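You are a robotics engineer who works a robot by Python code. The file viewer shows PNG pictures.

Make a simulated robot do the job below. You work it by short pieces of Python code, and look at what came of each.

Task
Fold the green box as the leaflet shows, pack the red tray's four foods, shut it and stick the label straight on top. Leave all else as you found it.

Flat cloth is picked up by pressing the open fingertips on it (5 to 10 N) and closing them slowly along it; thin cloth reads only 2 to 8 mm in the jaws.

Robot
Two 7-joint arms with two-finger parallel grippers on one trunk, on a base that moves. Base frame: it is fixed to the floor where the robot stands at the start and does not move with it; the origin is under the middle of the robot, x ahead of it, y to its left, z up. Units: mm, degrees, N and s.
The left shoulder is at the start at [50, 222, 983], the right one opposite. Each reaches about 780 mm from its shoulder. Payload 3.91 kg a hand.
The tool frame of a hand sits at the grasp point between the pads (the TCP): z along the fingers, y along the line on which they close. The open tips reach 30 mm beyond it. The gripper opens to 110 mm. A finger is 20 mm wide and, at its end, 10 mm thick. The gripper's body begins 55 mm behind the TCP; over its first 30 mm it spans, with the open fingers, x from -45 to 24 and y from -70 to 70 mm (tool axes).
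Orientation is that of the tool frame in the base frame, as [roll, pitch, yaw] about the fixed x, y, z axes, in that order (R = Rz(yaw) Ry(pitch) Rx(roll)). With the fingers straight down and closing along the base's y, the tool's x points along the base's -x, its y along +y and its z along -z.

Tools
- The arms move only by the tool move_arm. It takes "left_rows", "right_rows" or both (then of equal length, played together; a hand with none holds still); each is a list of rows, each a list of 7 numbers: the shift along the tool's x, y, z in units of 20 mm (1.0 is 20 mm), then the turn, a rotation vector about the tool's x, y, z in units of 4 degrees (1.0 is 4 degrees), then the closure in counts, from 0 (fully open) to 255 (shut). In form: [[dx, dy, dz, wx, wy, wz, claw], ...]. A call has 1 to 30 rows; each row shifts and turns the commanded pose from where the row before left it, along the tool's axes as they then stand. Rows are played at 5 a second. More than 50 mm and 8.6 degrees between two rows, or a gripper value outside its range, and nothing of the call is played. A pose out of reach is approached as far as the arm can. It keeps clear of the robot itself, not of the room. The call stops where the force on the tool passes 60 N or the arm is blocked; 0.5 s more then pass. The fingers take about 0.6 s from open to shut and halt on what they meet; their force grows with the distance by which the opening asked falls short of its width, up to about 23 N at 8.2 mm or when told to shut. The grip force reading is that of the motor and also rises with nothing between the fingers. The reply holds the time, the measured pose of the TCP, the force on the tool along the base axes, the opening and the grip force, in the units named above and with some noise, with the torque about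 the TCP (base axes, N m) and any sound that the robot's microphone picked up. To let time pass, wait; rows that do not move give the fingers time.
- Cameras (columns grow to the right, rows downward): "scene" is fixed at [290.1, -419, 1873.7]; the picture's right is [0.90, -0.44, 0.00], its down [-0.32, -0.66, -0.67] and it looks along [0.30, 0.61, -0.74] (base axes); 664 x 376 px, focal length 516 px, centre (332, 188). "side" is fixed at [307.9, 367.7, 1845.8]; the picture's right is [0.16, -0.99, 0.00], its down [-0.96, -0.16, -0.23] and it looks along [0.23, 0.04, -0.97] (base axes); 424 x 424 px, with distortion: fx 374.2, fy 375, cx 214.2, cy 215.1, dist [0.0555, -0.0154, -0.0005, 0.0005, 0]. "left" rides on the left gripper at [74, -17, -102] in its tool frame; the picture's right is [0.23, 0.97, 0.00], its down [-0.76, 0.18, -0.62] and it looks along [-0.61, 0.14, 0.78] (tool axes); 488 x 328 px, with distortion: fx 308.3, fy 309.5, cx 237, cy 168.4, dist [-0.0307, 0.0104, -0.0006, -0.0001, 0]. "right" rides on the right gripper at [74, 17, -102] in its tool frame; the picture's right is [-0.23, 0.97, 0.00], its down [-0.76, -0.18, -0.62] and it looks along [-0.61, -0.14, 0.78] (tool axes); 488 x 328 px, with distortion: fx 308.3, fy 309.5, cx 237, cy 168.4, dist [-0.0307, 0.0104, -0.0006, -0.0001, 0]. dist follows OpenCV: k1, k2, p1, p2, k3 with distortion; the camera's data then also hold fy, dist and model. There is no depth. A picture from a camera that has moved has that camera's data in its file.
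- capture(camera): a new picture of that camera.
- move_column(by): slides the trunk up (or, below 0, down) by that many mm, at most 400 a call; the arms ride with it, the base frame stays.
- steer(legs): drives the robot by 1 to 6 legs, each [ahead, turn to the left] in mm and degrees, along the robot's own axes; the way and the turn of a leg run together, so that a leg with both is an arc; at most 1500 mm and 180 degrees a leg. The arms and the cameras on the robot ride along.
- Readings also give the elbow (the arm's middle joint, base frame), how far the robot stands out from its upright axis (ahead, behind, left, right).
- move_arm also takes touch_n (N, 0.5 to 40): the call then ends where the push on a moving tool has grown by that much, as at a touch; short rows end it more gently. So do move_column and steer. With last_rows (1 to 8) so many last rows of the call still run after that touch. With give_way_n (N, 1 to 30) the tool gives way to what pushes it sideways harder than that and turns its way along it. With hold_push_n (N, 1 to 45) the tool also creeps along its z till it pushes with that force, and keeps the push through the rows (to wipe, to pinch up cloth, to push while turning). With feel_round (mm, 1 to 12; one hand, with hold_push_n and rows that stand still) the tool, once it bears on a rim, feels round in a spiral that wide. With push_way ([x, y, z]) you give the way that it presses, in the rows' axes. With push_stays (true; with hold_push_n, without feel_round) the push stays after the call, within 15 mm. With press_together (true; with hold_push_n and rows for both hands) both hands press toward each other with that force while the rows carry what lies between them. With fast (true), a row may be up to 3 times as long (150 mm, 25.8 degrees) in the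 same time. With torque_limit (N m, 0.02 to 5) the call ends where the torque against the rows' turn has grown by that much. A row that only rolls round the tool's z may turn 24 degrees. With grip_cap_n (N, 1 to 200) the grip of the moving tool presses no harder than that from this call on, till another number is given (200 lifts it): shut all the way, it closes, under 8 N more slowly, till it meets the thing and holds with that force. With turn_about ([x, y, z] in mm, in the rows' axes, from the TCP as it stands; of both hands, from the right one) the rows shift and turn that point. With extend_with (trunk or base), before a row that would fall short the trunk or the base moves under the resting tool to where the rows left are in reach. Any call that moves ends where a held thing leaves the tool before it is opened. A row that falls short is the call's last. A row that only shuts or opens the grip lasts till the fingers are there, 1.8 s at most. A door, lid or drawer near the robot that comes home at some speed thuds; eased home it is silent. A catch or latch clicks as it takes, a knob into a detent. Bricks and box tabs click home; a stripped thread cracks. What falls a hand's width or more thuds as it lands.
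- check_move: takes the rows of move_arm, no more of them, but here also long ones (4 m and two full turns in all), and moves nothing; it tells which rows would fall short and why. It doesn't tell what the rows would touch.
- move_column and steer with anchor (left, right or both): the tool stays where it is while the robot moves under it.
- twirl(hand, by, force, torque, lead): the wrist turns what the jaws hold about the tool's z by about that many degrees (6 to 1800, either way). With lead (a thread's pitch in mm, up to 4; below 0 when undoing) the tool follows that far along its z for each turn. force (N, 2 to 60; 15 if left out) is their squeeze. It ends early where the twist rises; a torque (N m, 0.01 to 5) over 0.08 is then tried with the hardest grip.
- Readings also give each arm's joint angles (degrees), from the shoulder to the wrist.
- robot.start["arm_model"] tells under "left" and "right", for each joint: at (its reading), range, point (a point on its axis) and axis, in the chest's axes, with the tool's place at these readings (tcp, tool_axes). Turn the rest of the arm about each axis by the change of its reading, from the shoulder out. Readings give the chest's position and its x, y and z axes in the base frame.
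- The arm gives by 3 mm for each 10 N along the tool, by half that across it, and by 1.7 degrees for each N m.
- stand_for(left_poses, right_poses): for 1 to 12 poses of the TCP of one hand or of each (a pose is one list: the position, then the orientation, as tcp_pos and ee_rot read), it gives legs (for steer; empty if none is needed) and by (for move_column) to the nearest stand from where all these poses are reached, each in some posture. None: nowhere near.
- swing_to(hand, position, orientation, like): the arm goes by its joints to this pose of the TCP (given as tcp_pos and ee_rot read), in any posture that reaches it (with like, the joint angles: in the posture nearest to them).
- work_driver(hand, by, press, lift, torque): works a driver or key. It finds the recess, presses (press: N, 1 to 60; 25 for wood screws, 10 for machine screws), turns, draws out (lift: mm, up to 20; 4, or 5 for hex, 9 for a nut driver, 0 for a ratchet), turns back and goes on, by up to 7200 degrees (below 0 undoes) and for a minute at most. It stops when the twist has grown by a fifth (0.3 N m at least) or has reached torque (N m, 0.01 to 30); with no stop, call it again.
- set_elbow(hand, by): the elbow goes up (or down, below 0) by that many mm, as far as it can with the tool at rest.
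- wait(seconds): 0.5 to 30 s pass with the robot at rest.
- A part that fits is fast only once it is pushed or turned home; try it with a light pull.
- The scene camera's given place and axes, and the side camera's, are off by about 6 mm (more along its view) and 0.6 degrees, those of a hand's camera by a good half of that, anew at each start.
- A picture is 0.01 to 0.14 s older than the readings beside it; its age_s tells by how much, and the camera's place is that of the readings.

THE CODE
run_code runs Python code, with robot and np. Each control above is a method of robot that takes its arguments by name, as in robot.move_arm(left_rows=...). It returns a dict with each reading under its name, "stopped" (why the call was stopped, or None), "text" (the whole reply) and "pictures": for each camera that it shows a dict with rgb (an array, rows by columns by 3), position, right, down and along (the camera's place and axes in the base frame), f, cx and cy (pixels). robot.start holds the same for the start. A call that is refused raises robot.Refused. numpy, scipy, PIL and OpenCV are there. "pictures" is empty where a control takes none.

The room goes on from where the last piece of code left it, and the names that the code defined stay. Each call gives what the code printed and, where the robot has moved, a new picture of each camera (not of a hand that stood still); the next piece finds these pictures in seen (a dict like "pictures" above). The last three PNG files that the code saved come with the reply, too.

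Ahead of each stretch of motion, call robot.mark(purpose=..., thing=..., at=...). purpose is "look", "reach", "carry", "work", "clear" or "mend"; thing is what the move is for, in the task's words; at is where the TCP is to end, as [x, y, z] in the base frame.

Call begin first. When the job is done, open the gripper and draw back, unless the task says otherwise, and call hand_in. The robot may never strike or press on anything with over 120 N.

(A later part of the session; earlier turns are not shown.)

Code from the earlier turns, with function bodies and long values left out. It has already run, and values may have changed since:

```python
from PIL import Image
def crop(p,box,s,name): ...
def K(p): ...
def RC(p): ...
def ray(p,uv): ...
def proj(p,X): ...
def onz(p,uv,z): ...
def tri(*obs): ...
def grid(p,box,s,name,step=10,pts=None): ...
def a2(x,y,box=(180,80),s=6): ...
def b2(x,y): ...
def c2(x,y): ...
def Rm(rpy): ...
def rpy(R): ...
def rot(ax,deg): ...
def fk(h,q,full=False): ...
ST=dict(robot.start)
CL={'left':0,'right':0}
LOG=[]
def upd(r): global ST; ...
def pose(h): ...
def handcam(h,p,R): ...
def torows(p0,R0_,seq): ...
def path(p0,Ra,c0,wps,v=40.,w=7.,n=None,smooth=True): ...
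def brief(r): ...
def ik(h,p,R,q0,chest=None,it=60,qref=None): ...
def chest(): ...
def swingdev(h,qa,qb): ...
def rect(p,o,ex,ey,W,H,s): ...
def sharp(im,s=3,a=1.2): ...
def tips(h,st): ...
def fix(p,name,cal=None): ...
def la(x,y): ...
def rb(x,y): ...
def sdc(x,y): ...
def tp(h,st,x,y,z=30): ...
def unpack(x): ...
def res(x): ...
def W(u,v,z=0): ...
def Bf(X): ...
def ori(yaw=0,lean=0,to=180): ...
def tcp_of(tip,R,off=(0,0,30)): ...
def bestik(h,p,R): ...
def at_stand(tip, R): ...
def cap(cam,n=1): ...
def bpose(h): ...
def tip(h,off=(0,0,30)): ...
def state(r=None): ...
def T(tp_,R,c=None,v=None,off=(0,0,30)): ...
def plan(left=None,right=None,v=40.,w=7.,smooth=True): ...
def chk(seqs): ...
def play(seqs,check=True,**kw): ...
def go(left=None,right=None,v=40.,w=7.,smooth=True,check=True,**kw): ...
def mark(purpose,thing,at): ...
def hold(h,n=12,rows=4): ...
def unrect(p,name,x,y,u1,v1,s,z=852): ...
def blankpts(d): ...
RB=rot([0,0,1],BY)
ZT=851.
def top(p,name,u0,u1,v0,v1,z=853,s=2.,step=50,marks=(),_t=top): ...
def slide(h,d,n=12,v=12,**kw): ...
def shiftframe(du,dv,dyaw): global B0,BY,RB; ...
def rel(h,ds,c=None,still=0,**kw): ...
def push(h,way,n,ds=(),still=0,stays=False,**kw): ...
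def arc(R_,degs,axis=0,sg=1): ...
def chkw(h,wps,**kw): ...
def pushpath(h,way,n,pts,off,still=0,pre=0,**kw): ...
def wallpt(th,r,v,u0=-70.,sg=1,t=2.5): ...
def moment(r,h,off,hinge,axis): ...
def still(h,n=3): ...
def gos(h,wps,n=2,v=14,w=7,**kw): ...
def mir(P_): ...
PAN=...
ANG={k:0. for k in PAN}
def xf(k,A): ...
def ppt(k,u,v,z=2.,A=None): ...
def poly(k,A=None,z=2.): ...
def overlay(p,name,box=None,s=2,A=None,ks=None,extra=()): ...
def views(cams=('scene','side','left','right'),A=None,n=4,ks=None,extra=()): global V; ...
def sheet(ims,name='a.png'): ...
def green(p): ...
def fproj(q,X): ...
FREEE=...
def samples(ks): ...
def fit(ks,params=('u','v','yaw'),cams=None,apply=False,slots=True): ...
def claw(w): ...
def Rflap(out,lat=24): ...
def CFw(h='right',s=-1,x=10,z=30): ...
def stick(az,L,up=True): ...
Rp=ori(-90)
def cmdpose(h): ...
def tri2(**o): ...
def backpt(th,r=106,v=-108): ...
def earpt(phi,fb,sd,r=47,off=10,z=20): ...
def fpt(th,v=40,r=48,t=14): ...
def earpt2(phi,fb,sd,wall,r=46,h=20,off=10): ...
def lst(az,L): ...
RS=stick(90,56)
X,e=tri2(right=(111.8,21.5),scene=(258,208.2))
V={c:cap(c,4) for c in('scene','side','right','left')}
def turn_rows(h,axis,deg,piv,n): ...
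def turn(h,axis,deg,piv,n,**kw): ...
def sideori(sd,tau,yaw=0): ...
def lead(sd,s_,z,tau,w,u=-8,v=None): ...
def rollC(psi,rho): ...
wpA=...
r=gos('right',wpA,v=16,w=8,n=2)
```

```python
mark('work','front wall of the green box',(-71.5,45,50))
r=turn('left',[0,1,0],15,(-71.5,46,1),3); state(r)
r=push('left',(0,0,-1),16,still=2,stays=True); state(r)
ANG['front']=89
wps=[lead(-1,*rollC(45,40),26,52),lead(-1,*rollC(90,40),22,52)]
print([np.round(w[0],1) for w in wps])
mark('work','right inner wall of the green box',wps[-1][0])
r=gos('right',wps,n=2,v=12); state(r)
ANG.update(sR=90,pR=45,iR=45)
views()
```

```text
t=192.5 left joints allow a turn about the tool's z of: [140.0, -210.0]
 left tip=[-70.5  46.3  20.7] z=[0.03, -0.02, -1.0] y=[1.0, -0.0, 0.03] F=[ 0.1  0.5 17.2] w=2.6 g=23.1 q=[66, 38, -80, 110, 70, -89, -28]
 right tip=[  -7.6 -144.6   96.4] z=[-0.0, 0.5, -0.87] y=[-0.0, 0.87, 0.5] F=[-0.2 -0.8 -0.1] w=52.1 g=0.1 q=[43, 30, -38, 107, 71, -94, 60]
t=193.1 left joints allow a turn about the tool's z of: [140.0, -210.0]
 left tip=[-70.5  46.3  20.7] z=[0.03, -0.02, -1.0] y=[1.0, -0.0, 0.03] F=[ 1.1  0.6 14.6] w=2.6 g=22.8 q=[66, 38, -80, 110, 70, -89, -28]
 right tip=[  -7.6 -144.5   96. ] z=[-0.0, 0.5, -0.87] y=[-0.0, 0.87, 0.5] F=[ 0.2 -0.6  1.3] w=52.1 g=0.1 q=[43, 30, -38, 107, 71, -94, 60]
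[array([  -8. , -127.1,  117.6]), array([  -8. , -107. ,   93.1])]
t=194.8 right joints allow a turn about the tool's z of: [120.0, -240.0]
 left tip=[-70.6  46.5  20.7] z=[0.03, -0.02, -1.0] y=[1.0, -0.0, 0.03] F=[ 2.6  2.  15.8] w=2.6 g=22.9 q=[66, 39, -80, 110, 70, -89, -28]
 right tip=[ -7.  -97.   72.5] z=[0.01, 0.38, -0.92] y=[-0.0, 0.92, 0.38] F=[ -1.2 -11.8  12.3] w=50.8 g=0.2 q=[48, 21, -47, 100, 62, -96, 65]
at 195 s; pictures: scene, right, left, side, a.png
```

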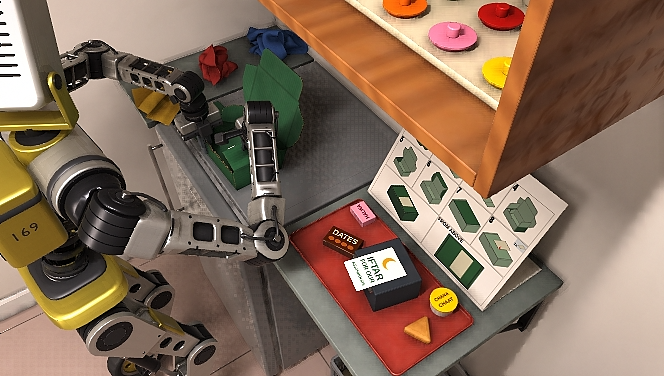

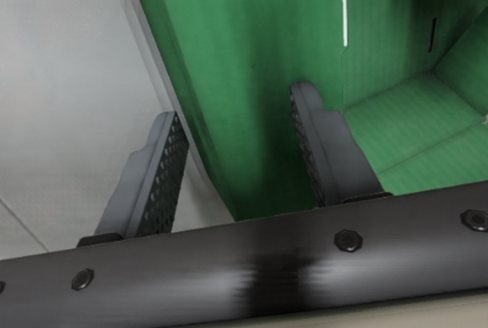

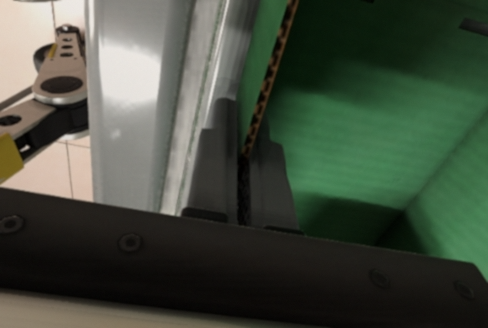

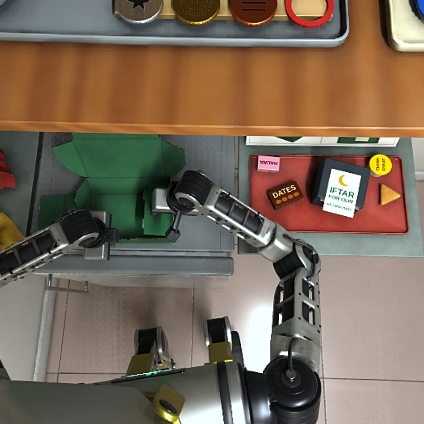

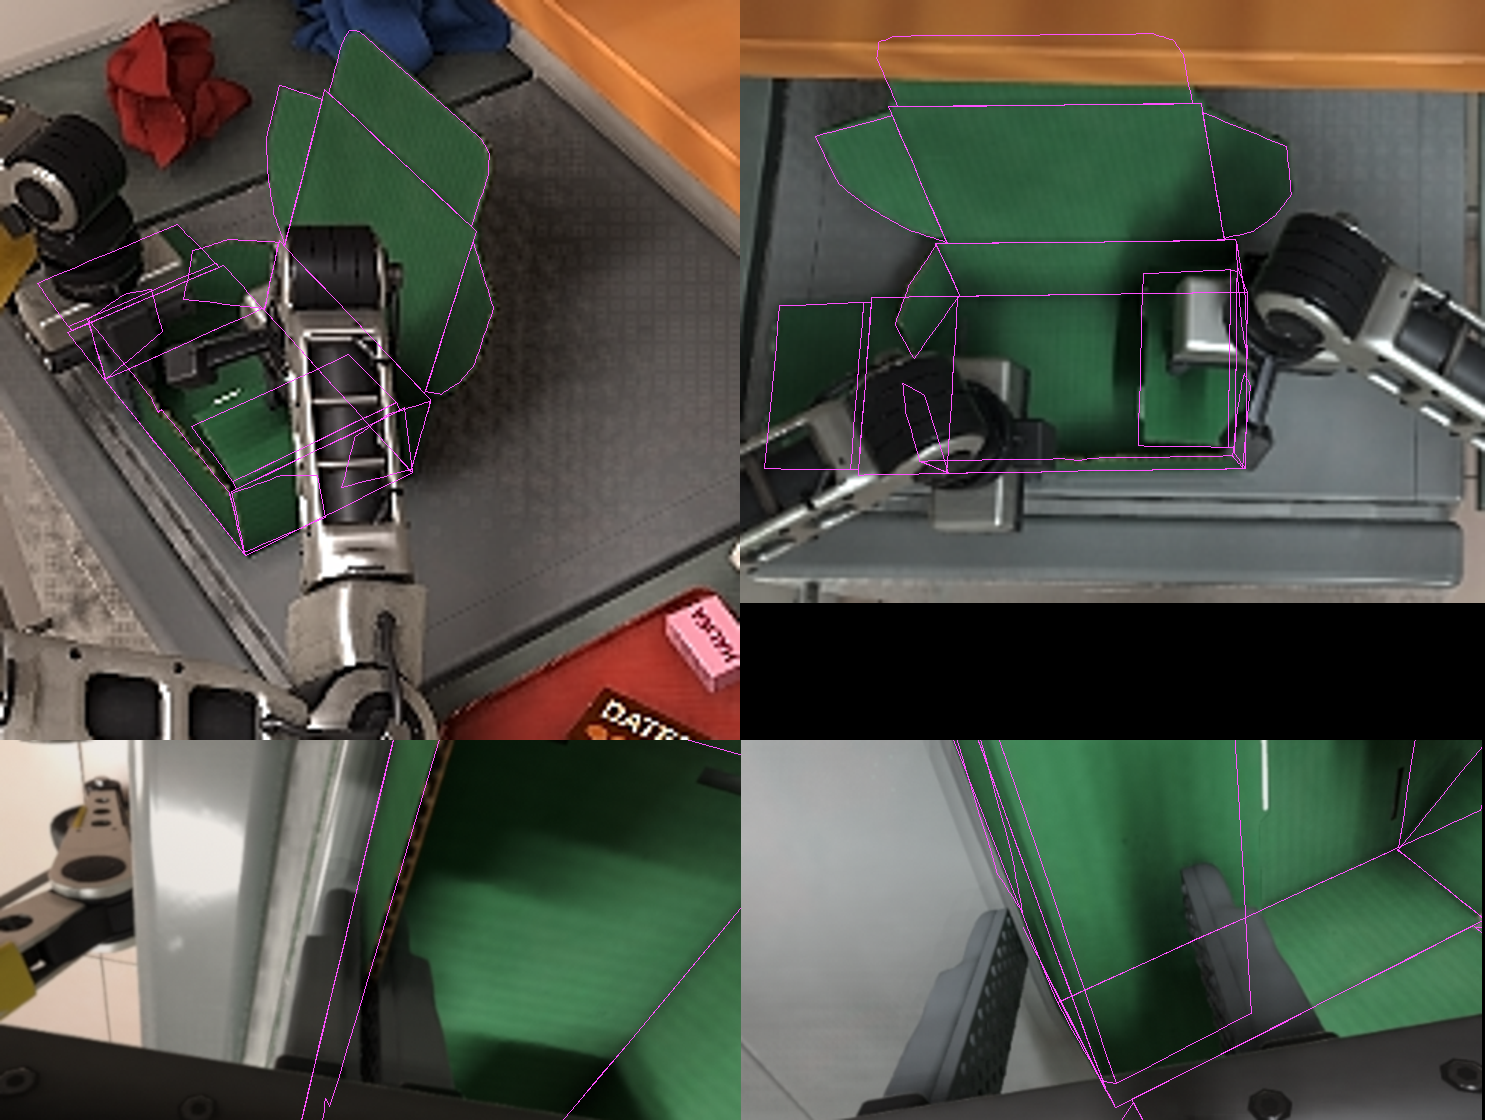

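```python
def zoom(c,box,s,g=1.0):
    a=V[c]['rgb'].astype(float)/255
    im=Image.fromarray((255*np.clip(a,0,1)**g).astype(np.uint8)).crop(box);return im.resize((int(im.width*s),int(im.height*s)),Image.BICUBIC)
V={c:cap(c,8) for c in ('scene','side','left','right')}
sheet([zoom('scene',(195,90,315,200),6.2,.7),zoom('side',(110,150,220,255),6.5,.7),zoom('right',(0,0,488,250),1.52,.8),zoom('left',(0,0,488,250),1.52,.7)])
print(ST['right_wrist_force'], [k for k in ST if 'right' in k])
print(RB.T@np.array(ST['right_wrist_torque']) if 'right_wrist_torque' in ST else None)
print(bpose('right')[0])
```

```text
[0.9, -11.8, 12.3] ['right_tcp_pos', 'right_ee_rot', 'right_wrist_force', 'right_moment', 'right_gripper_width', 'right_finger_force', 'right_joint angles', 'right_elbow', "right joints allow a turn about the tool's z of", 'right_mean force', 'stopped in row 1 (right hand)', 'stopped in row 9 (right hand)', 'stopped in row 5 (right hand)', 'stopped in row 6 (right hand)', 'right_still pressing with']
None
[  -7.2 -108.5  100.2]
at 195 s; pictures: a.png
```

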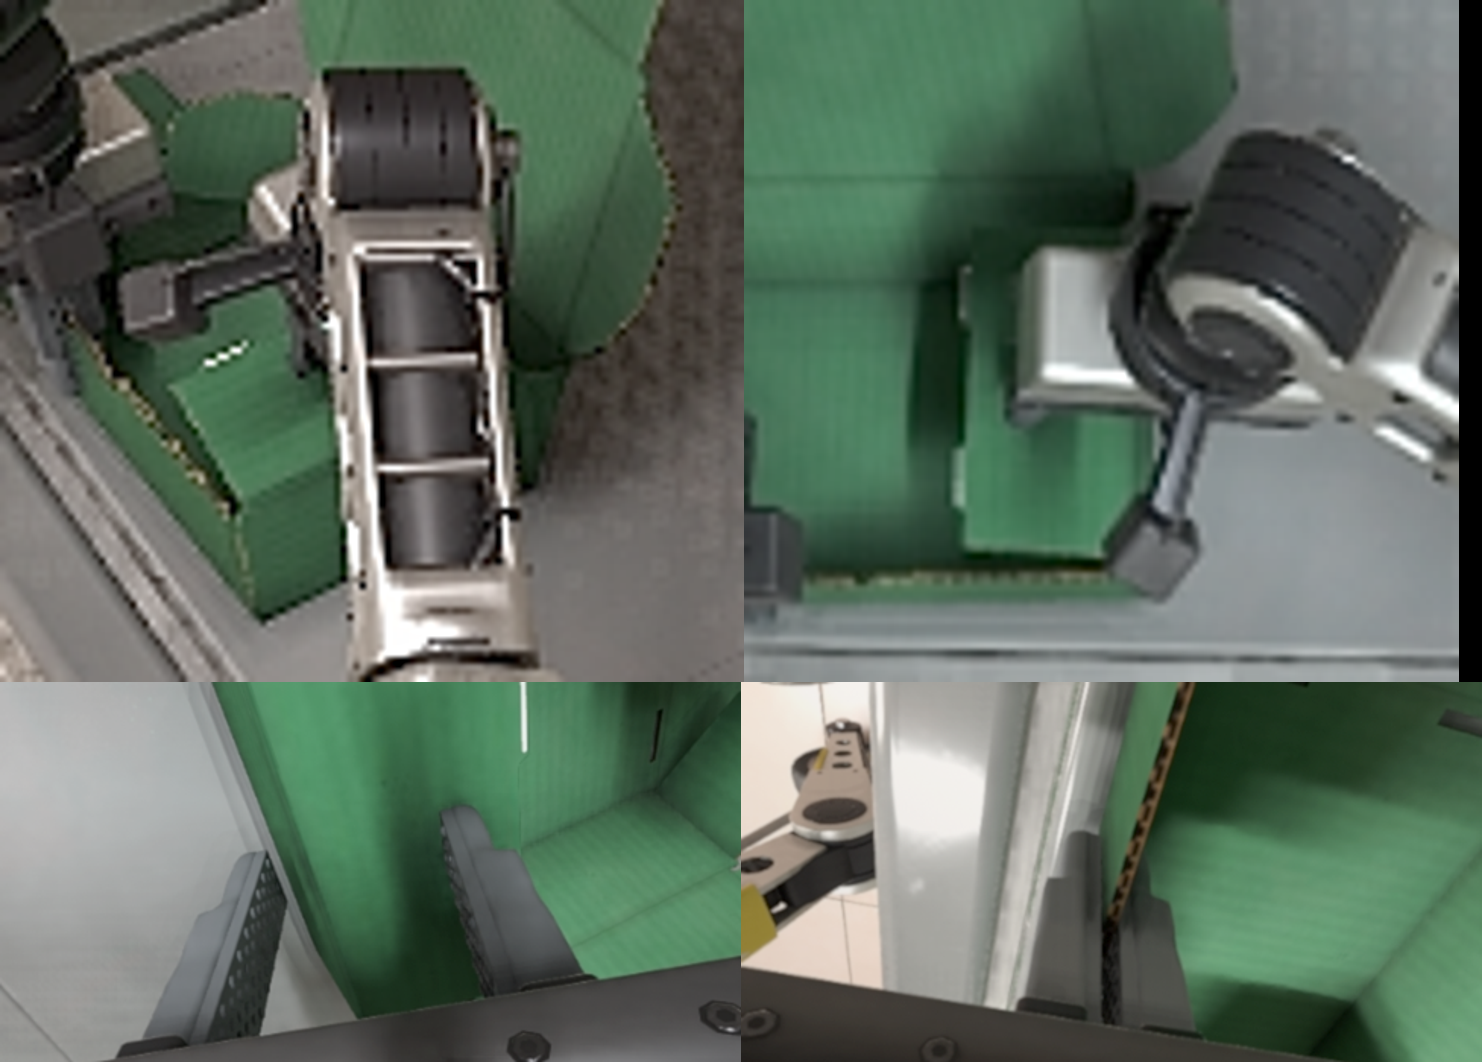

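```python
def loa(h):
    F=RB.T@np.array(ST.get(h+'_wrist_force'),float);M=RB.T@np.array(ST[h+'_moment'],float)*1000;p,R=bpose(h)
    c=p+np.cross(F,M)/(F@F);print(h,'F',F.round(1),'M',M.round(),'line thru',c.round(1),'dir',(F/np.linalg.norm(F)).round(2),'twist',round(F@M/np.linalg.norm(F)))
    return c,F/np.linalg.norm(F)
c,d=loa('right')
for z in (65,70,75,80,85): print(z,(c+d*(z-c[2])/d[2]).round(1))
print(ST['right_mean force'])
print(LOG[-1]['text'])
# inner wall's free edge, front corner and tabs
print(tri2(scene=(195+172/6.2-.5,90+386/6.2-.5),side=(110+(966-744)/6.5-.5,150+550/6.5-.5)))
print(tri2(scene=(195+227/6.2-.5,90+354/6.2-.5),side=(110+(958-744)/6.5-.5,150+477/6.5-.5)))
```

```text
right F [ -1.2 -11.8  12.3] M [247.  78. 110.] line thru [-15.  -97.6 109.9] dir [-0.1 -0.7  0.7] twist 8
65 [-10.8 -54.7  65. ]
70 [-11.2 -59.4  70. ]
75 [-11.7 -64.2  75. ]
80 [-12.2 -69.   80. ]
85 [-12.6 -73.8  85. ]
[0.62, -11.97, 12.79]
time_s: 194.8
left_tcp_pos: [417.0, 660.1, 901.7]
left_ee_rot: [178.2, 1.0, 99.7]
left_wrist_force: [2.2, 2.4, 15.8]
left_mean force: [1.77, 2.74, 15.83]
left_still pressing with: 16
left_moment: [-0.16, 0.02, 0.25]
left_gripper_width: 2.6
left_finger_force: 22.9
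left_joint angles: [66.1, 38.7, -80.1, 109.6, 69.7, -89.2, -28.4]
left_elbow: [217.1, 877.3, 1087.1]
right_tcp_pos: [507.3, 518.1, 951.2]
right_ee_rot: [157.4, 0.5, -170.1]
right_wrist_force: [0.9, -11.8, 12.3]
right_mean force: [0.62, -11.97, 12.79]
right_moment: [0.23, 0.12, 0.11]
right_gripper_width: 50.8
right_finger_force: 0.2
right_joint angles: [48.4, 21.0, -46.7, 100.2, 62.3, -96.0, 64.9]
right_elbow: [424.6, 198.1, 1007.3]
right joints allow a turn about the tool's z of: [120.0, -240.0]
trunk travel left (down, up): [-429.0, 54.0]
robot x, y, heading: [72.1, 421.3, 17.2]
stands out: [487.0, 293.0, 454.0, 385.0]
chest position: [71.7, 418.6, 1187.6]
chest axes: [[0.9549, 0.2969, 0.0019], [-0.2969, 0.9549, 0.0013], [-0.0014, -0.0018, 1.0]]
stops so far: 2
(array([-63.6, -53.5,  90.2]), [1.0, 1.0])
(array([-35.3, -49.4,  89.7]), [0.6, 0.6])
at 195 s; pictures: none, as the robot has not moved
```

```python
mark('mend','right inner wall of the green box',(-7,-109,101))
r=rel('right',[(0,-1.5,4.0)],still=2); state(r); loa('right')
def earpose(k,along,ht,beta,A=None,sd=1,fb=1):
    P0=ppt(k,fb*(70+ht),sd*(111.4+along),.5,A)
    ea=ppt(k,fb*(70+ht),sd*(112.4+along),.5,A)-P0; eh=ppt(k,fb*(71+ht),sd*(111.4+along),.5,A)-P0
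    b=np.radians(beta);z=-(np.cos(b)*eh+np.sin(b)*ea);x=np.cos(b)*ea-np.sin(b)*eh
    return P0,np.c_[x,np.cross(z,x),z]
Pe,Re=earpose('eBL',40,22,20)
print(Pe.round(1),Re.round(2))
p,R=bpose('left');t0=tip('left')
wl=[T(t0+[0,0,0],R,claw(26)),T(t0+[0,0,58],R,claw(30)),T((-30,85,105),ori(-55),claw(30)),T(Pe-Re[:,2]*62,Re,claw(30))]
print(chkw('left',wl,v=28))
```

```text
t=195.5 right joints allow a turn about the tool's z of: [120.0, -240.0]
 left tip=[-70.5  46.5  20.7] z=[0.04, -0.02, -1.0] y=[1.0, -0.01, 0.04] F=[ 1.4  1.4 16.1] w=2.6 g=22.9 q=[66, 39, -80, 110, 70, -89, -28]
 right tip=[ -6.5 -96.7  73.3] z=[0.01, 0.38, -0.92] y=[-0.0, 0.92, 0.38] F=[ 1.3 -4.5  3.9] w=51.4 g=0.1 q=[48, 21, -47, 100, 62, -96, 65]
right F [ 1.3 -4.5  3.9] M [118. -21. -40.] line thru [  0.2 -94.4 114.5] dir [ 0.2 -0.7  0.6] twist 16
[ 43.6 127.8  35.5] [[-0.9  0.3 -0. ]
 [ 0.3  0.9 -0.1]
 [-0.  -0.1 -1. ]]
(14, 'every row is in reach')
at 196 s; pictures: scene, side
```

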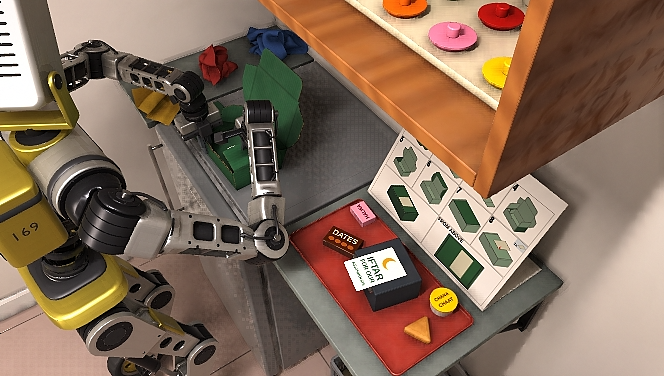

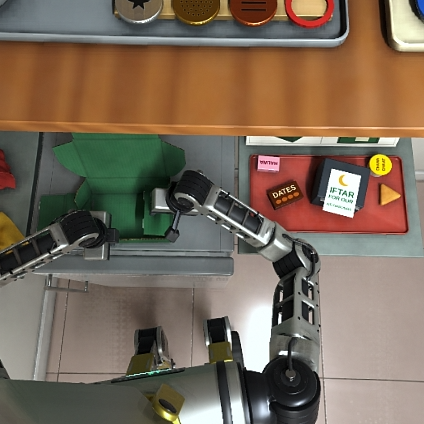

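```python
mark('mend','back wall of the green box',wl[-1][0])
r=gos('left',wl,n=1,v=28); state(r)
ANG.update(sR=89,pR=39,iR=39,front=85)
views()
```

```text
t=198.8 left joints allow a turn about the tool's z of: [180.0, -160.0]
 left tip=[ 45.6 135.4  97.3] z=[-0.05, -0.13, -0.99] y=[0.35, 0.93, -0.14] F=[ 0.1 -0.3  0. ] w=29.6 g=0.2 q=[75, 34, -68, 74, 82, -98, 8]
 right tip=[ -6.7 -95.6  72.7] z=[0.0, 0.38, -0.92] y=[0.0, 0.92, 0.38] F=[-0.3 -0.7  1.9] w=52.1 g=0.4 q=[49, 21, -47, 100, 62, -96, 65]
at 199 s; pictures: scene, left, side, a.png
```

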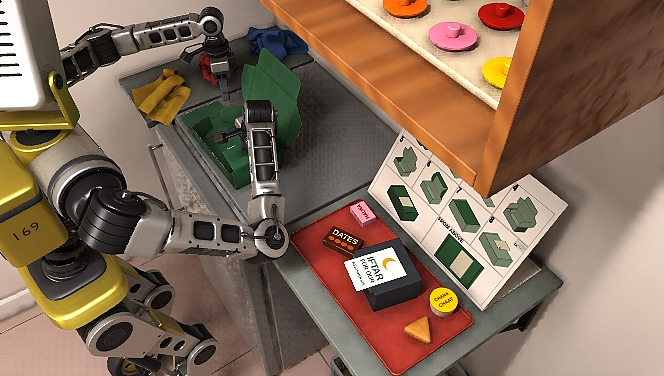

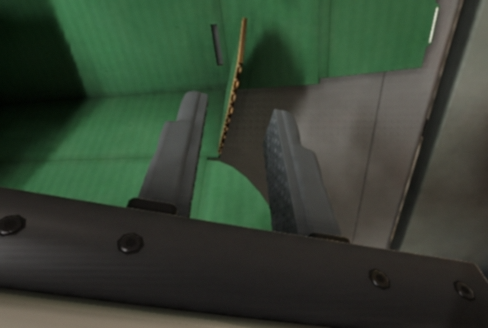

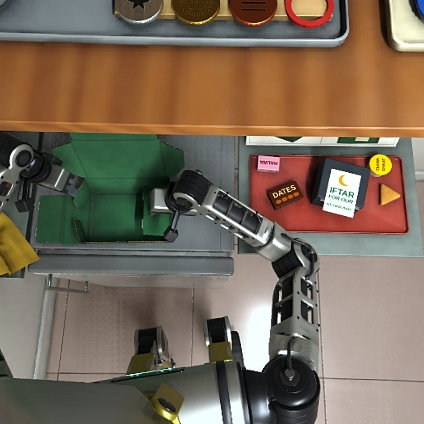

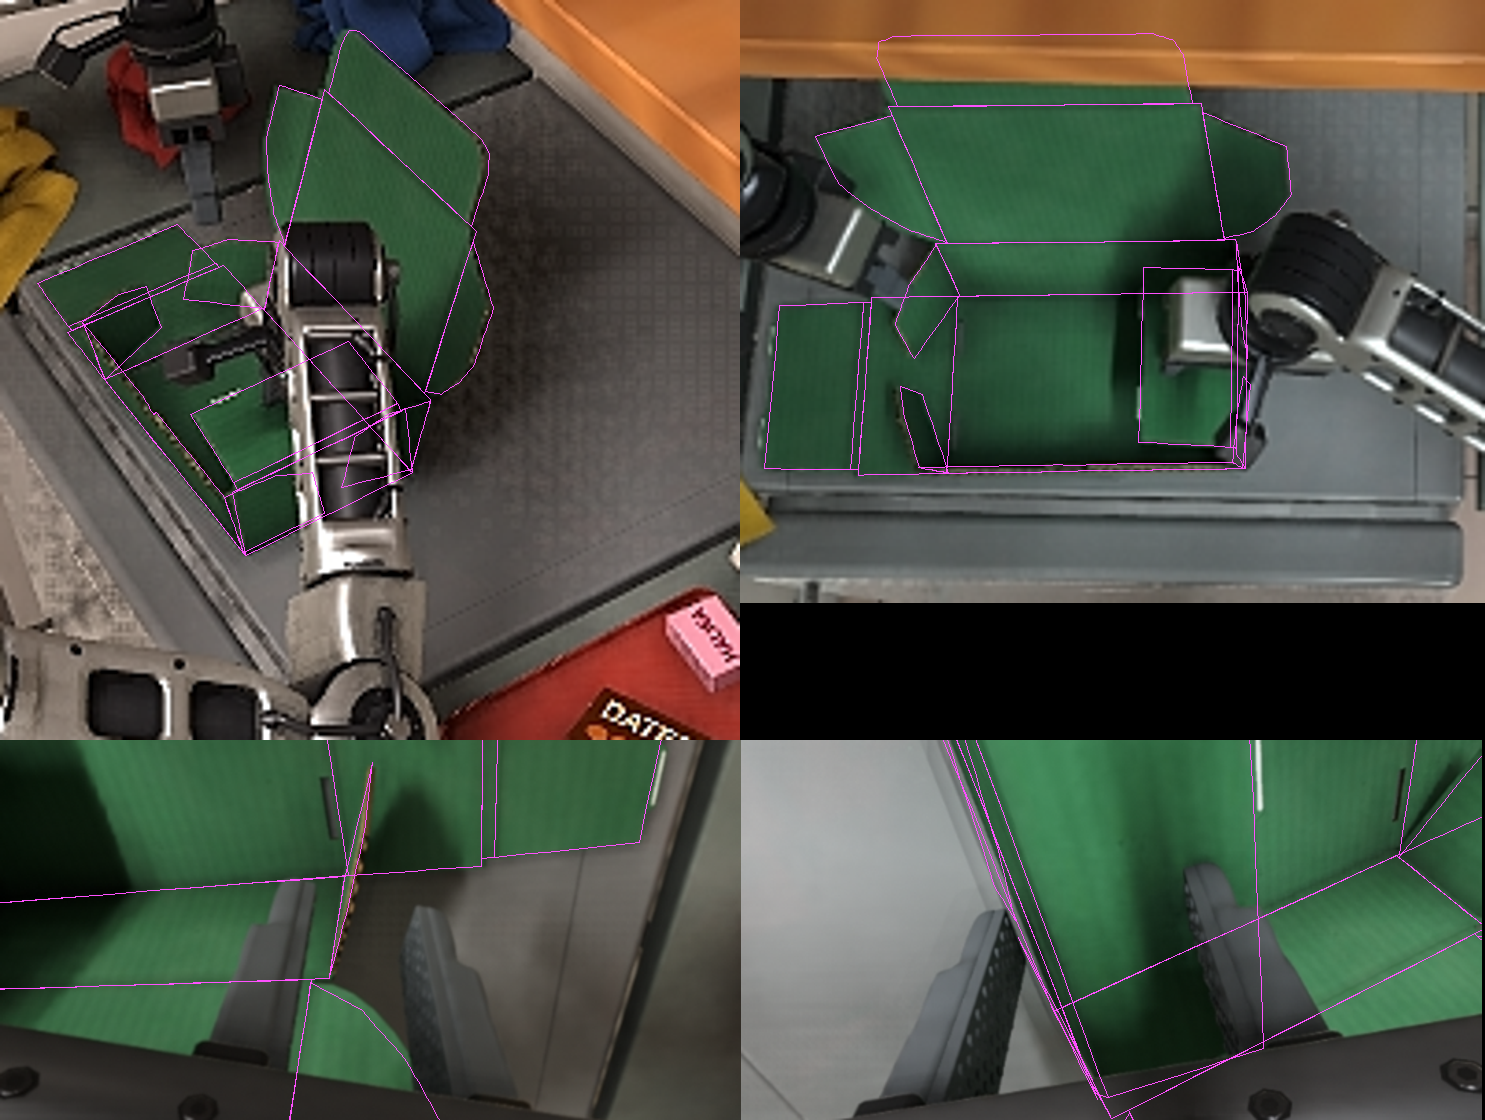

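```python
d=fit(['base','sL','iL','front','back','lid','eFL','eBL','fL'],params=('u','v','yaw','front','back','eFL','eBL'),cams=('scene','side','left'))
mark('work','back wall of the green box',Pe)
r=go(left=[T(Pe,Re,claw(26)),T(Pe,Re,255)],v=22); state(r)
r=rel('left',[],still=1)
r=turn('left',[0,1,0],-20,(70,120,2),5); state(r); loa('left')
ANG['back']=89;ANG['front']+=d['front']
views()
```

```text
Traceback (most recent call last):
  File "code91", line 1, in <module>
    d=fit(['base','sL','iL','front','back','lid','eFL','eBL','fL'],params=('u','v','yaw','front','back','eFL','eBL'),cams=('scene','side','left'))
  File "code43", line 23, in fit
    sm=samples(ks);byk={k:np.array([s[1:] for s in sm if s[0]==k]) for k in ks}
  File "code43", line 16, in samples
    for i in FREEE[k]:
             ~~~~~^^^
KeyError: 'base'
at 199 s; pictures: none, as the robot has not moved
```

```python
print(FREEE)
d=fit([k for k in ['sL','iL','front','lid','eFL','eBL','fL','tuck'] if k in FREEE],params=('u','v','yaw','front','back','eFL','eBL'),cams=('scene','side','left'))
mark('work','back wall of the green box',Pe)
r=go(left=[T(Pe,Re,claw(26)),T(Pe,Re,255)],v=22); state(r)
r=turn('left',[0,1,0],-20,(70,120,2),5); state(r); loa('left')
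ANG['back']=89;ANG['front']=80
views()
```

```text
{'eBL': [1, 2, 3], 'eBR': [1, 2, 3], 'eFL': [1, 2, 3], 'eFR': [1, 2, 3], 'fL': [0, 1, 2, 3, 4], 'fR': [0, 1, 2, 3, 4], 'tuck': [1, 2, 3, 4, 5, 6, 7], 'iL': [0, 1, 2], 'iR': [0, 1, 2], 'sL': [0, 2], 'sR': [0, 2], 'front': [2, 5], 'back': [], 'lid': []}
Traceback (most recent call last):
  File "code92", line 2, in <module>
    d=fit([k for k in ['sL','iL','front','lid','eFL','eBL','fL','tuck'] if k in FREEE],params=('u','v','yaw','front','back','eFL','eBL'),cams=('scene','side','left'))
  File "code43", line 40, in fit
    x=minimize(cost,x,method='Nelder-Mead',options=dict(initial_simplex=np.vstack([x,x+np.eye(len(x))*dl*.7]),xatol=.1,fatol=.05)).x
      ~~~~~~~~^^^^^^^^^^^^^^^^^^^^^^^^^^^^^^^^^^^^^^^^^^^^^^^^^^^^^^^^^^^^^^^^^^^^^^^^^^^^^^^^^^^^^^^^^^^^^^^^^^^^^^^^^^^^^^^^^^^^
  File "code43", line 32, in cost
    for lst,sg in((I,-1),(O,1)): lst.append((np.c_[s[:,:2]+sg*dl*s[:,2:],np.full(len(s),2.)]@R.T+tt)@Rz.T+t)
                                                   ~^^^^^^
IndexError: too many indices for array: array is 1-dimensional, but 2 were indexed
at 199 s; pictures: none, as the robot has not moved
```

```python
try: d=fit(['sL','iL','front','eFL','eBL','fL','tuck'],params=('u','v','yaw','front','back','eFL','eBL'),cams=('scene','side','left'))
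except Exception as e: print(e)
mark('work','back wall of the green box',Pe)
r=go(left=[T(Pe,Re,claw(26)),T(Pe,Re,255)],v=22); state(r)
r=turn('left',[0,1,0],-20,(70,120,2),5); state(r); loa('left')
ANG['back']=89;ANG['front']=80
views()
```

```text
fit {'u': np.float64(0.8), 'v': np.float64(2.1), 'yaw': np.float64(0.2), 'front': np.float64(-4.7), 'back': np.float64(1.4), 'eFL': np.float64(5.2), 'eBL': np.float64(3.2)} 161
t=200.5 left joints allow a turn about the tool's z of: [180.0, -180.0]
 left tip=[ 45.6 127.3  34.4] z=[-0.04, -0.13, -0.99] y=[0.35, 0.93, -0.13] F=[ 0.2 -1.6  0.6] w=2.3 g=22.5 q=[69, 34, -70, 73, 78, -91, 8]
 right tip=[ -6.7 -95.3  72.4] z=[0.0, 0.38, -0.92] y=[0.0, 0.92, 0.38] F=[-0.8  1.3  2.9] w=52.4 g=0.7 q=[49, 21, -47, 100, 62, -96, 65]
t=201.8 left joints allow a turn about the tool's z of: [190.0, -220.0]
 left tip=[ 35.6 129.7  24.3] z=[0.31, -0.13, -0.94] y=[0.37, 0.93, 0.0] F=[0.2 0.3 1.8] w=2.3 g=22.8 q=[61, 47, -70, 98, 64, -72, 19]
 right tip=[ -6.9 -96.   71.7] z=[0.0, 0.38, -0.92] y=[0.0, 0.92, 0.38] F=[0.6 0.1 1.5] w=52.4 g=0.4 q=[49, 21, -47, 100, 62, -96, 65]
left F [0.2 0.3 1.8] M [-187.  -79.   30.] line thru [71.2 31.6 64.5] dir [0.1 0.1 1. ] twist 2
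at 202 s; pictures: scene, left, side, a.png
```

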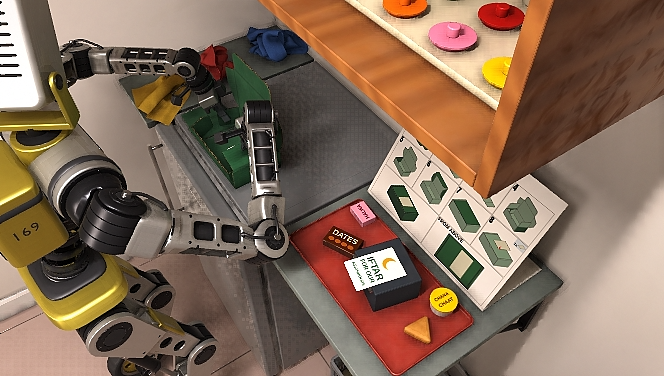

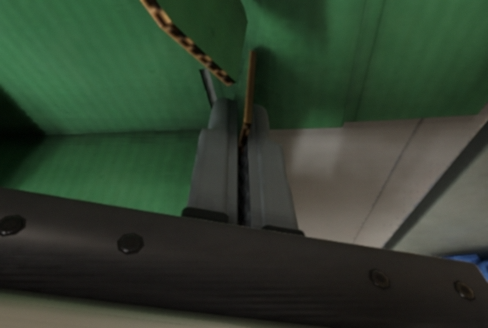

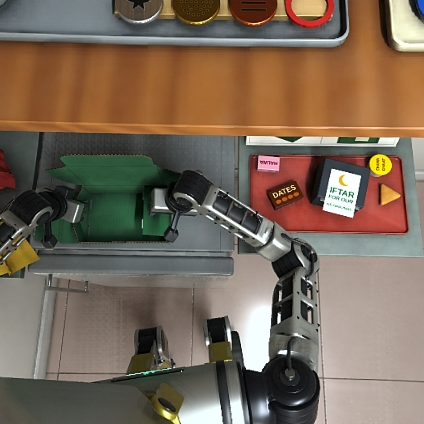

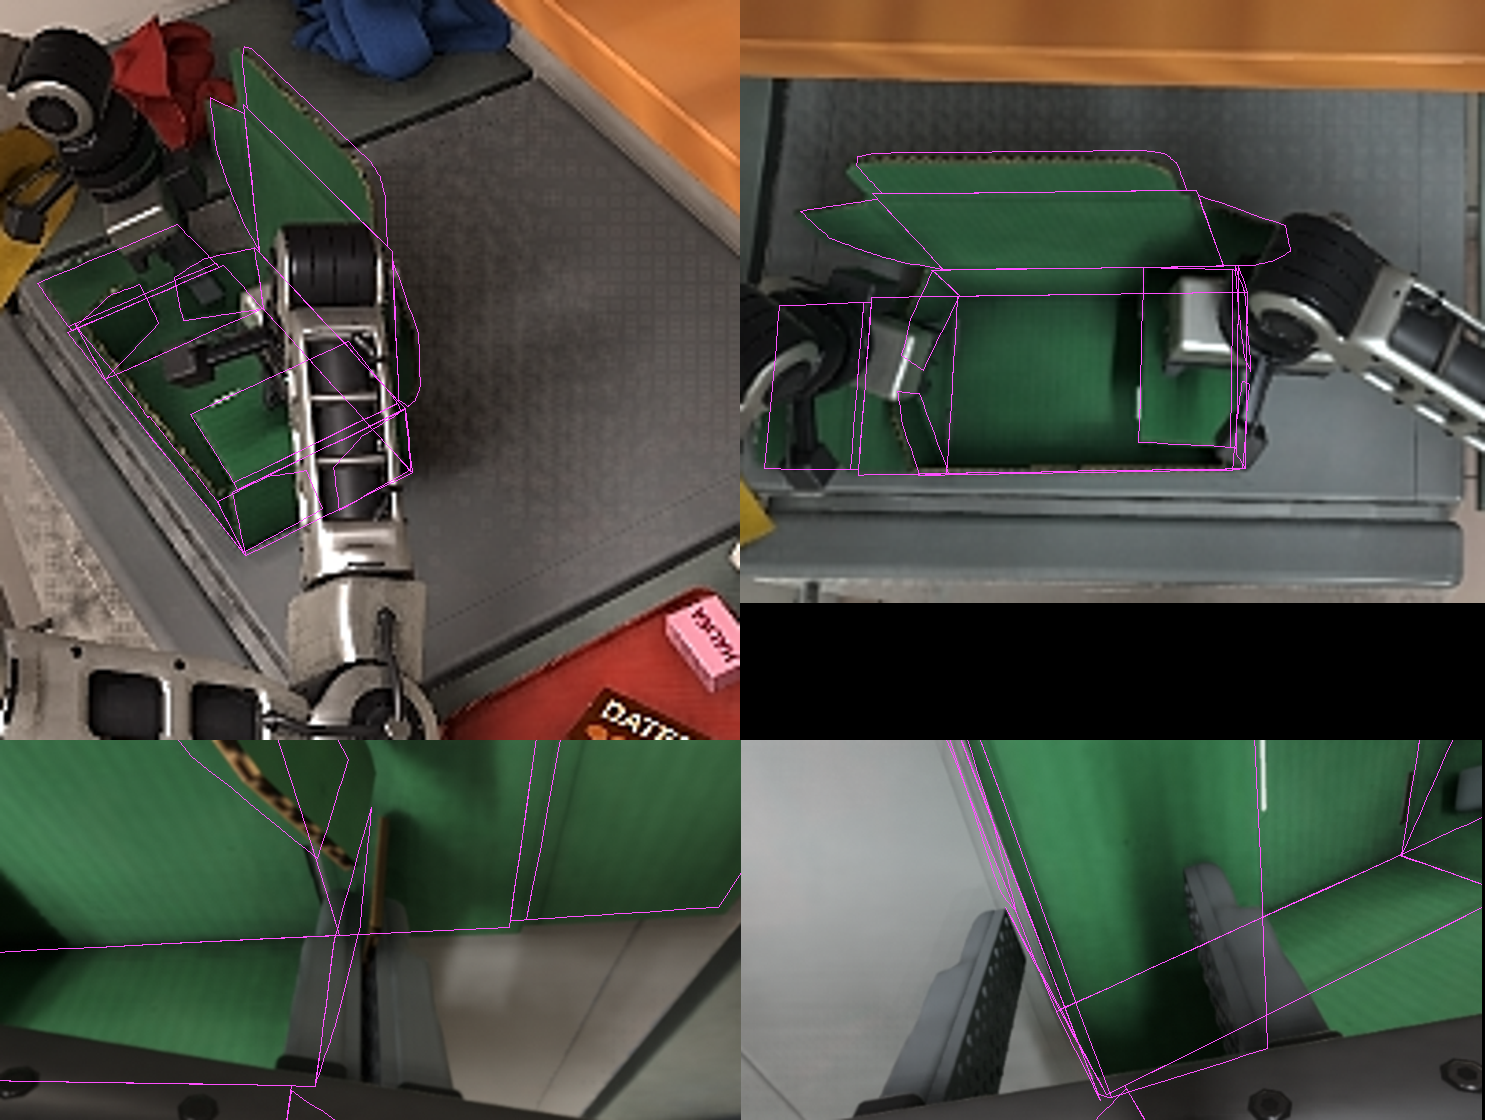

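```python
d=fit(['sL','iL','front','eFL','fL','tuck'],params=('u','v','yaw','front','back','eFL'),cams=('scene','side','left'),apply=True)
r=push('left',(0,0,-1),12,still=3,stays=True); state(r)
wps=[lead(-1,*rollC(95,40),20,52),lead(-1,*rollC(120,40),12,46.5)]
print([np.round(w[0],1) for w in wps])
mark('work','right inner wall of the green box',wps[-1][0])
r=gos('right',wps,n=2,v=8); state(r); loa('right')
ANG.update(sR=90,pR=60,iR=60)
views()
```

```text
fit {'u': np.float64(0.2), 'v': np.float64(5.1), 'yaw': np.float64(-1.0), 'front': np.float64(0.7), 'back': np.float64(1.8), 'eFL': np.float64(-1.9)} 125
t=202.6 left joints allow a turn about the tool's z of: [190.0, -220.0]
 left tip=[ 33.2 125.1  23.9] z=[0.32, -0.12, -0.94] y=[0.35, 0.93, 0.0] F=[-4.7  2.  12.7] w=2.3 g=22.4 q=[61, 47, -70, 98, 64, -71, 19]
 right tip=[  -5.8 -101.5   72. ] z=[-0.0, 0.38, -0.92] y=[-0.01, 0.92, 0.38] F=[1.6 0.  1.5] w=52.2 g=0.5 q=[49, 21, -47, 100, 62, -96, 65]
[array([  -8. , -105.8,   90.7]), array([  -8. , -102. ,   77.7])]
t=204.5 right joints allow a turn about the tool's z of: [110.0, -250.0]
 left tip=[ 34.3 123.3  23.7] z=[0.33, -0.12, -0.94] y=[0.35, 0.94, 0.0] F=[-3.4  2.5 12.2] w=2.3 g=22.5 q=[61, 47, -70, 98, 64, -71, 19]
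 right tip=[ -7.7 -95.7  47.5] z=[-0.0, 0.21, -0.98] y=[-0.0, 0.98, 0.21] F=[-0.6  1.5  1.5] w=47.1 g=0.3 q=[52, 16, -54, 95, 57, -101, 69]
right F [-0.6  1.5  1.5] M [ 58. -19.   0.] line thru [ -1.7 -84.1  61.2] dir [-0.3  0.7  0.7] twist -28
at 205 s; pictures: scene, right, side, a.png
```

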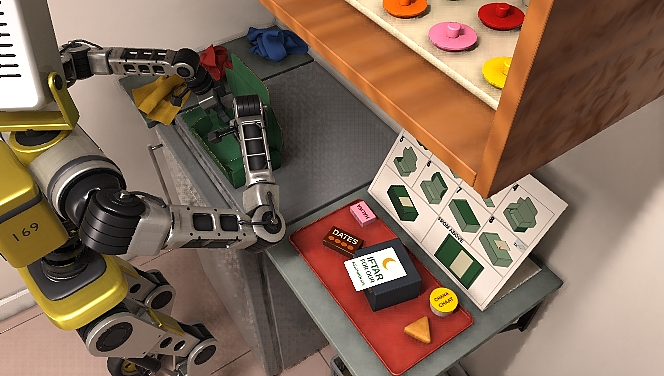

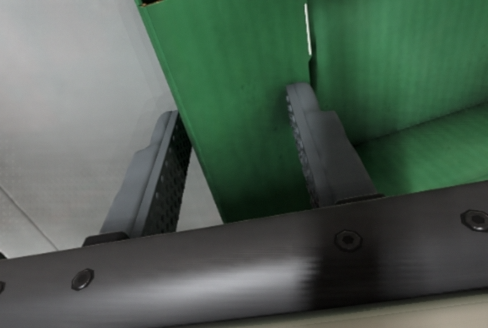

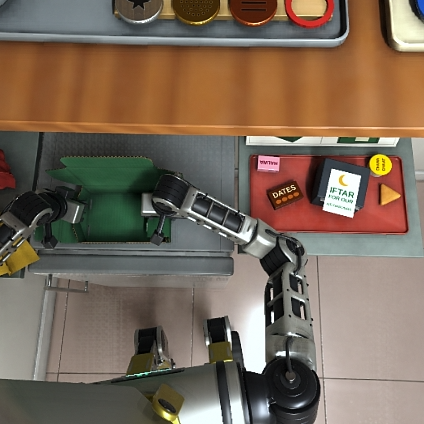

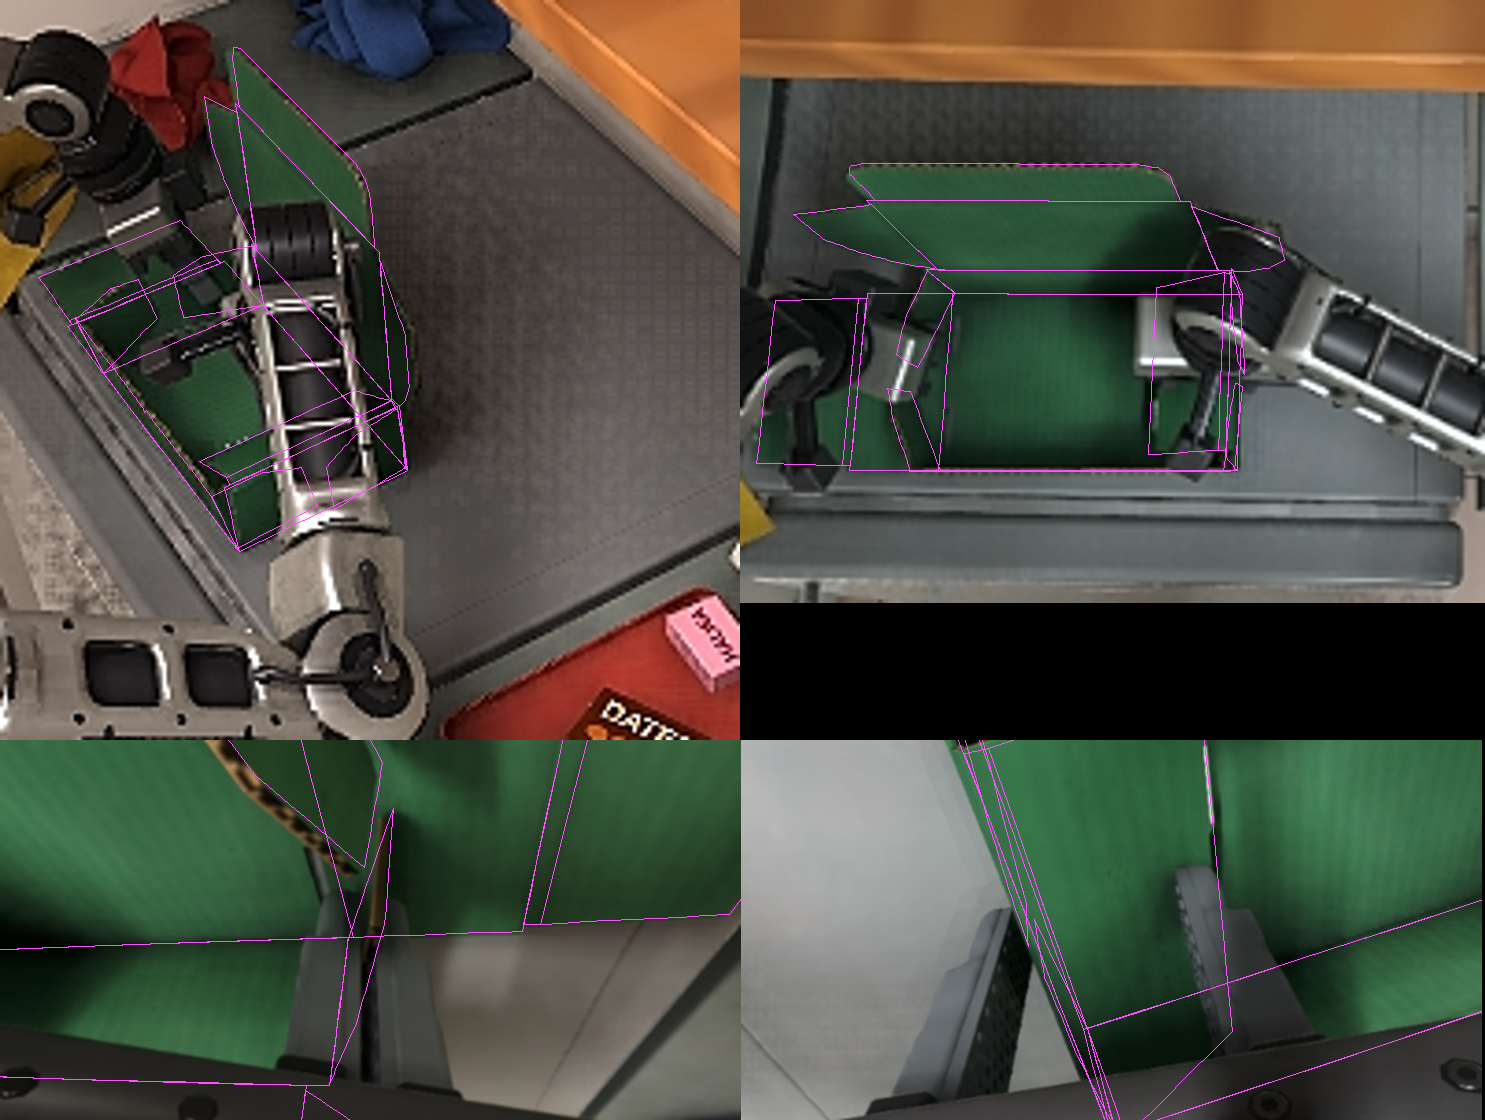

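```python
d=fit(['sL','iL','front','eFL','fL','tuck'],params=('u','v','yaw','front','back','eFL'),cams=('scene','side','left'),apply=True)
wps=[lead(-1,*rollC(145,44),3,38),lead(-1,*rollC(160,44),0,29)]
print([np.round(w[0],1) for w in wps], [(w[0]+w[1]@[0,0,30]).round(1) for w in wps])
mark('work','right inner wall of the green box',wps[-1][0])
r=gos('right',wps,n=2,v=7); state(r); loa('right')
ANG.update(sR=90,pR=80,iR=80)
views()
```

```text
fit {'u': np.float64(-0.2), 'v': np.float64(-0.8), 'yaw': np.float64(-0.3), 'front': np.float64(-0.5), 'back': np.float64(0.9), 'eFL': np.float64(0.2)} 121
[array([  -8. , -100.7,   63.2]), array([  -8. , -103.9,   56.5])] [array([ -8. , -99.1,  33.2]), array([  -8. , -103.9,   26.5])]
t=205.8 right joints allow a turn about the tool's z of: [110.0, -250.0]
 left tip=[ 33.9 123.8  23.5] z=[0.33, -0.12, -0.94] y=[0.35, 0.94, 0.0] F=[-3.5  1.7 11.9] w=2.3 g=22.7 q=[61, 47, -70, 98, 64, -71, 19]
 right tip=[  -9.4 -102.3   29. ] z=[-0.0, 0.01, -1.0] y=[0.0, 1.0, 0.01] F=[-0.6  4.   5.5] w=29.4 g=2.0 q=[58, 13, -64, 89, 57, -104, 72]
right F [-0.6  4.   5.5] M [215.  17.  50.] line thru [ -7.1 -76.8  40.3] dir [-0.1  0.6  0.8] twist 32
at 206 s; pictures: scene, right, side, a.png
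```

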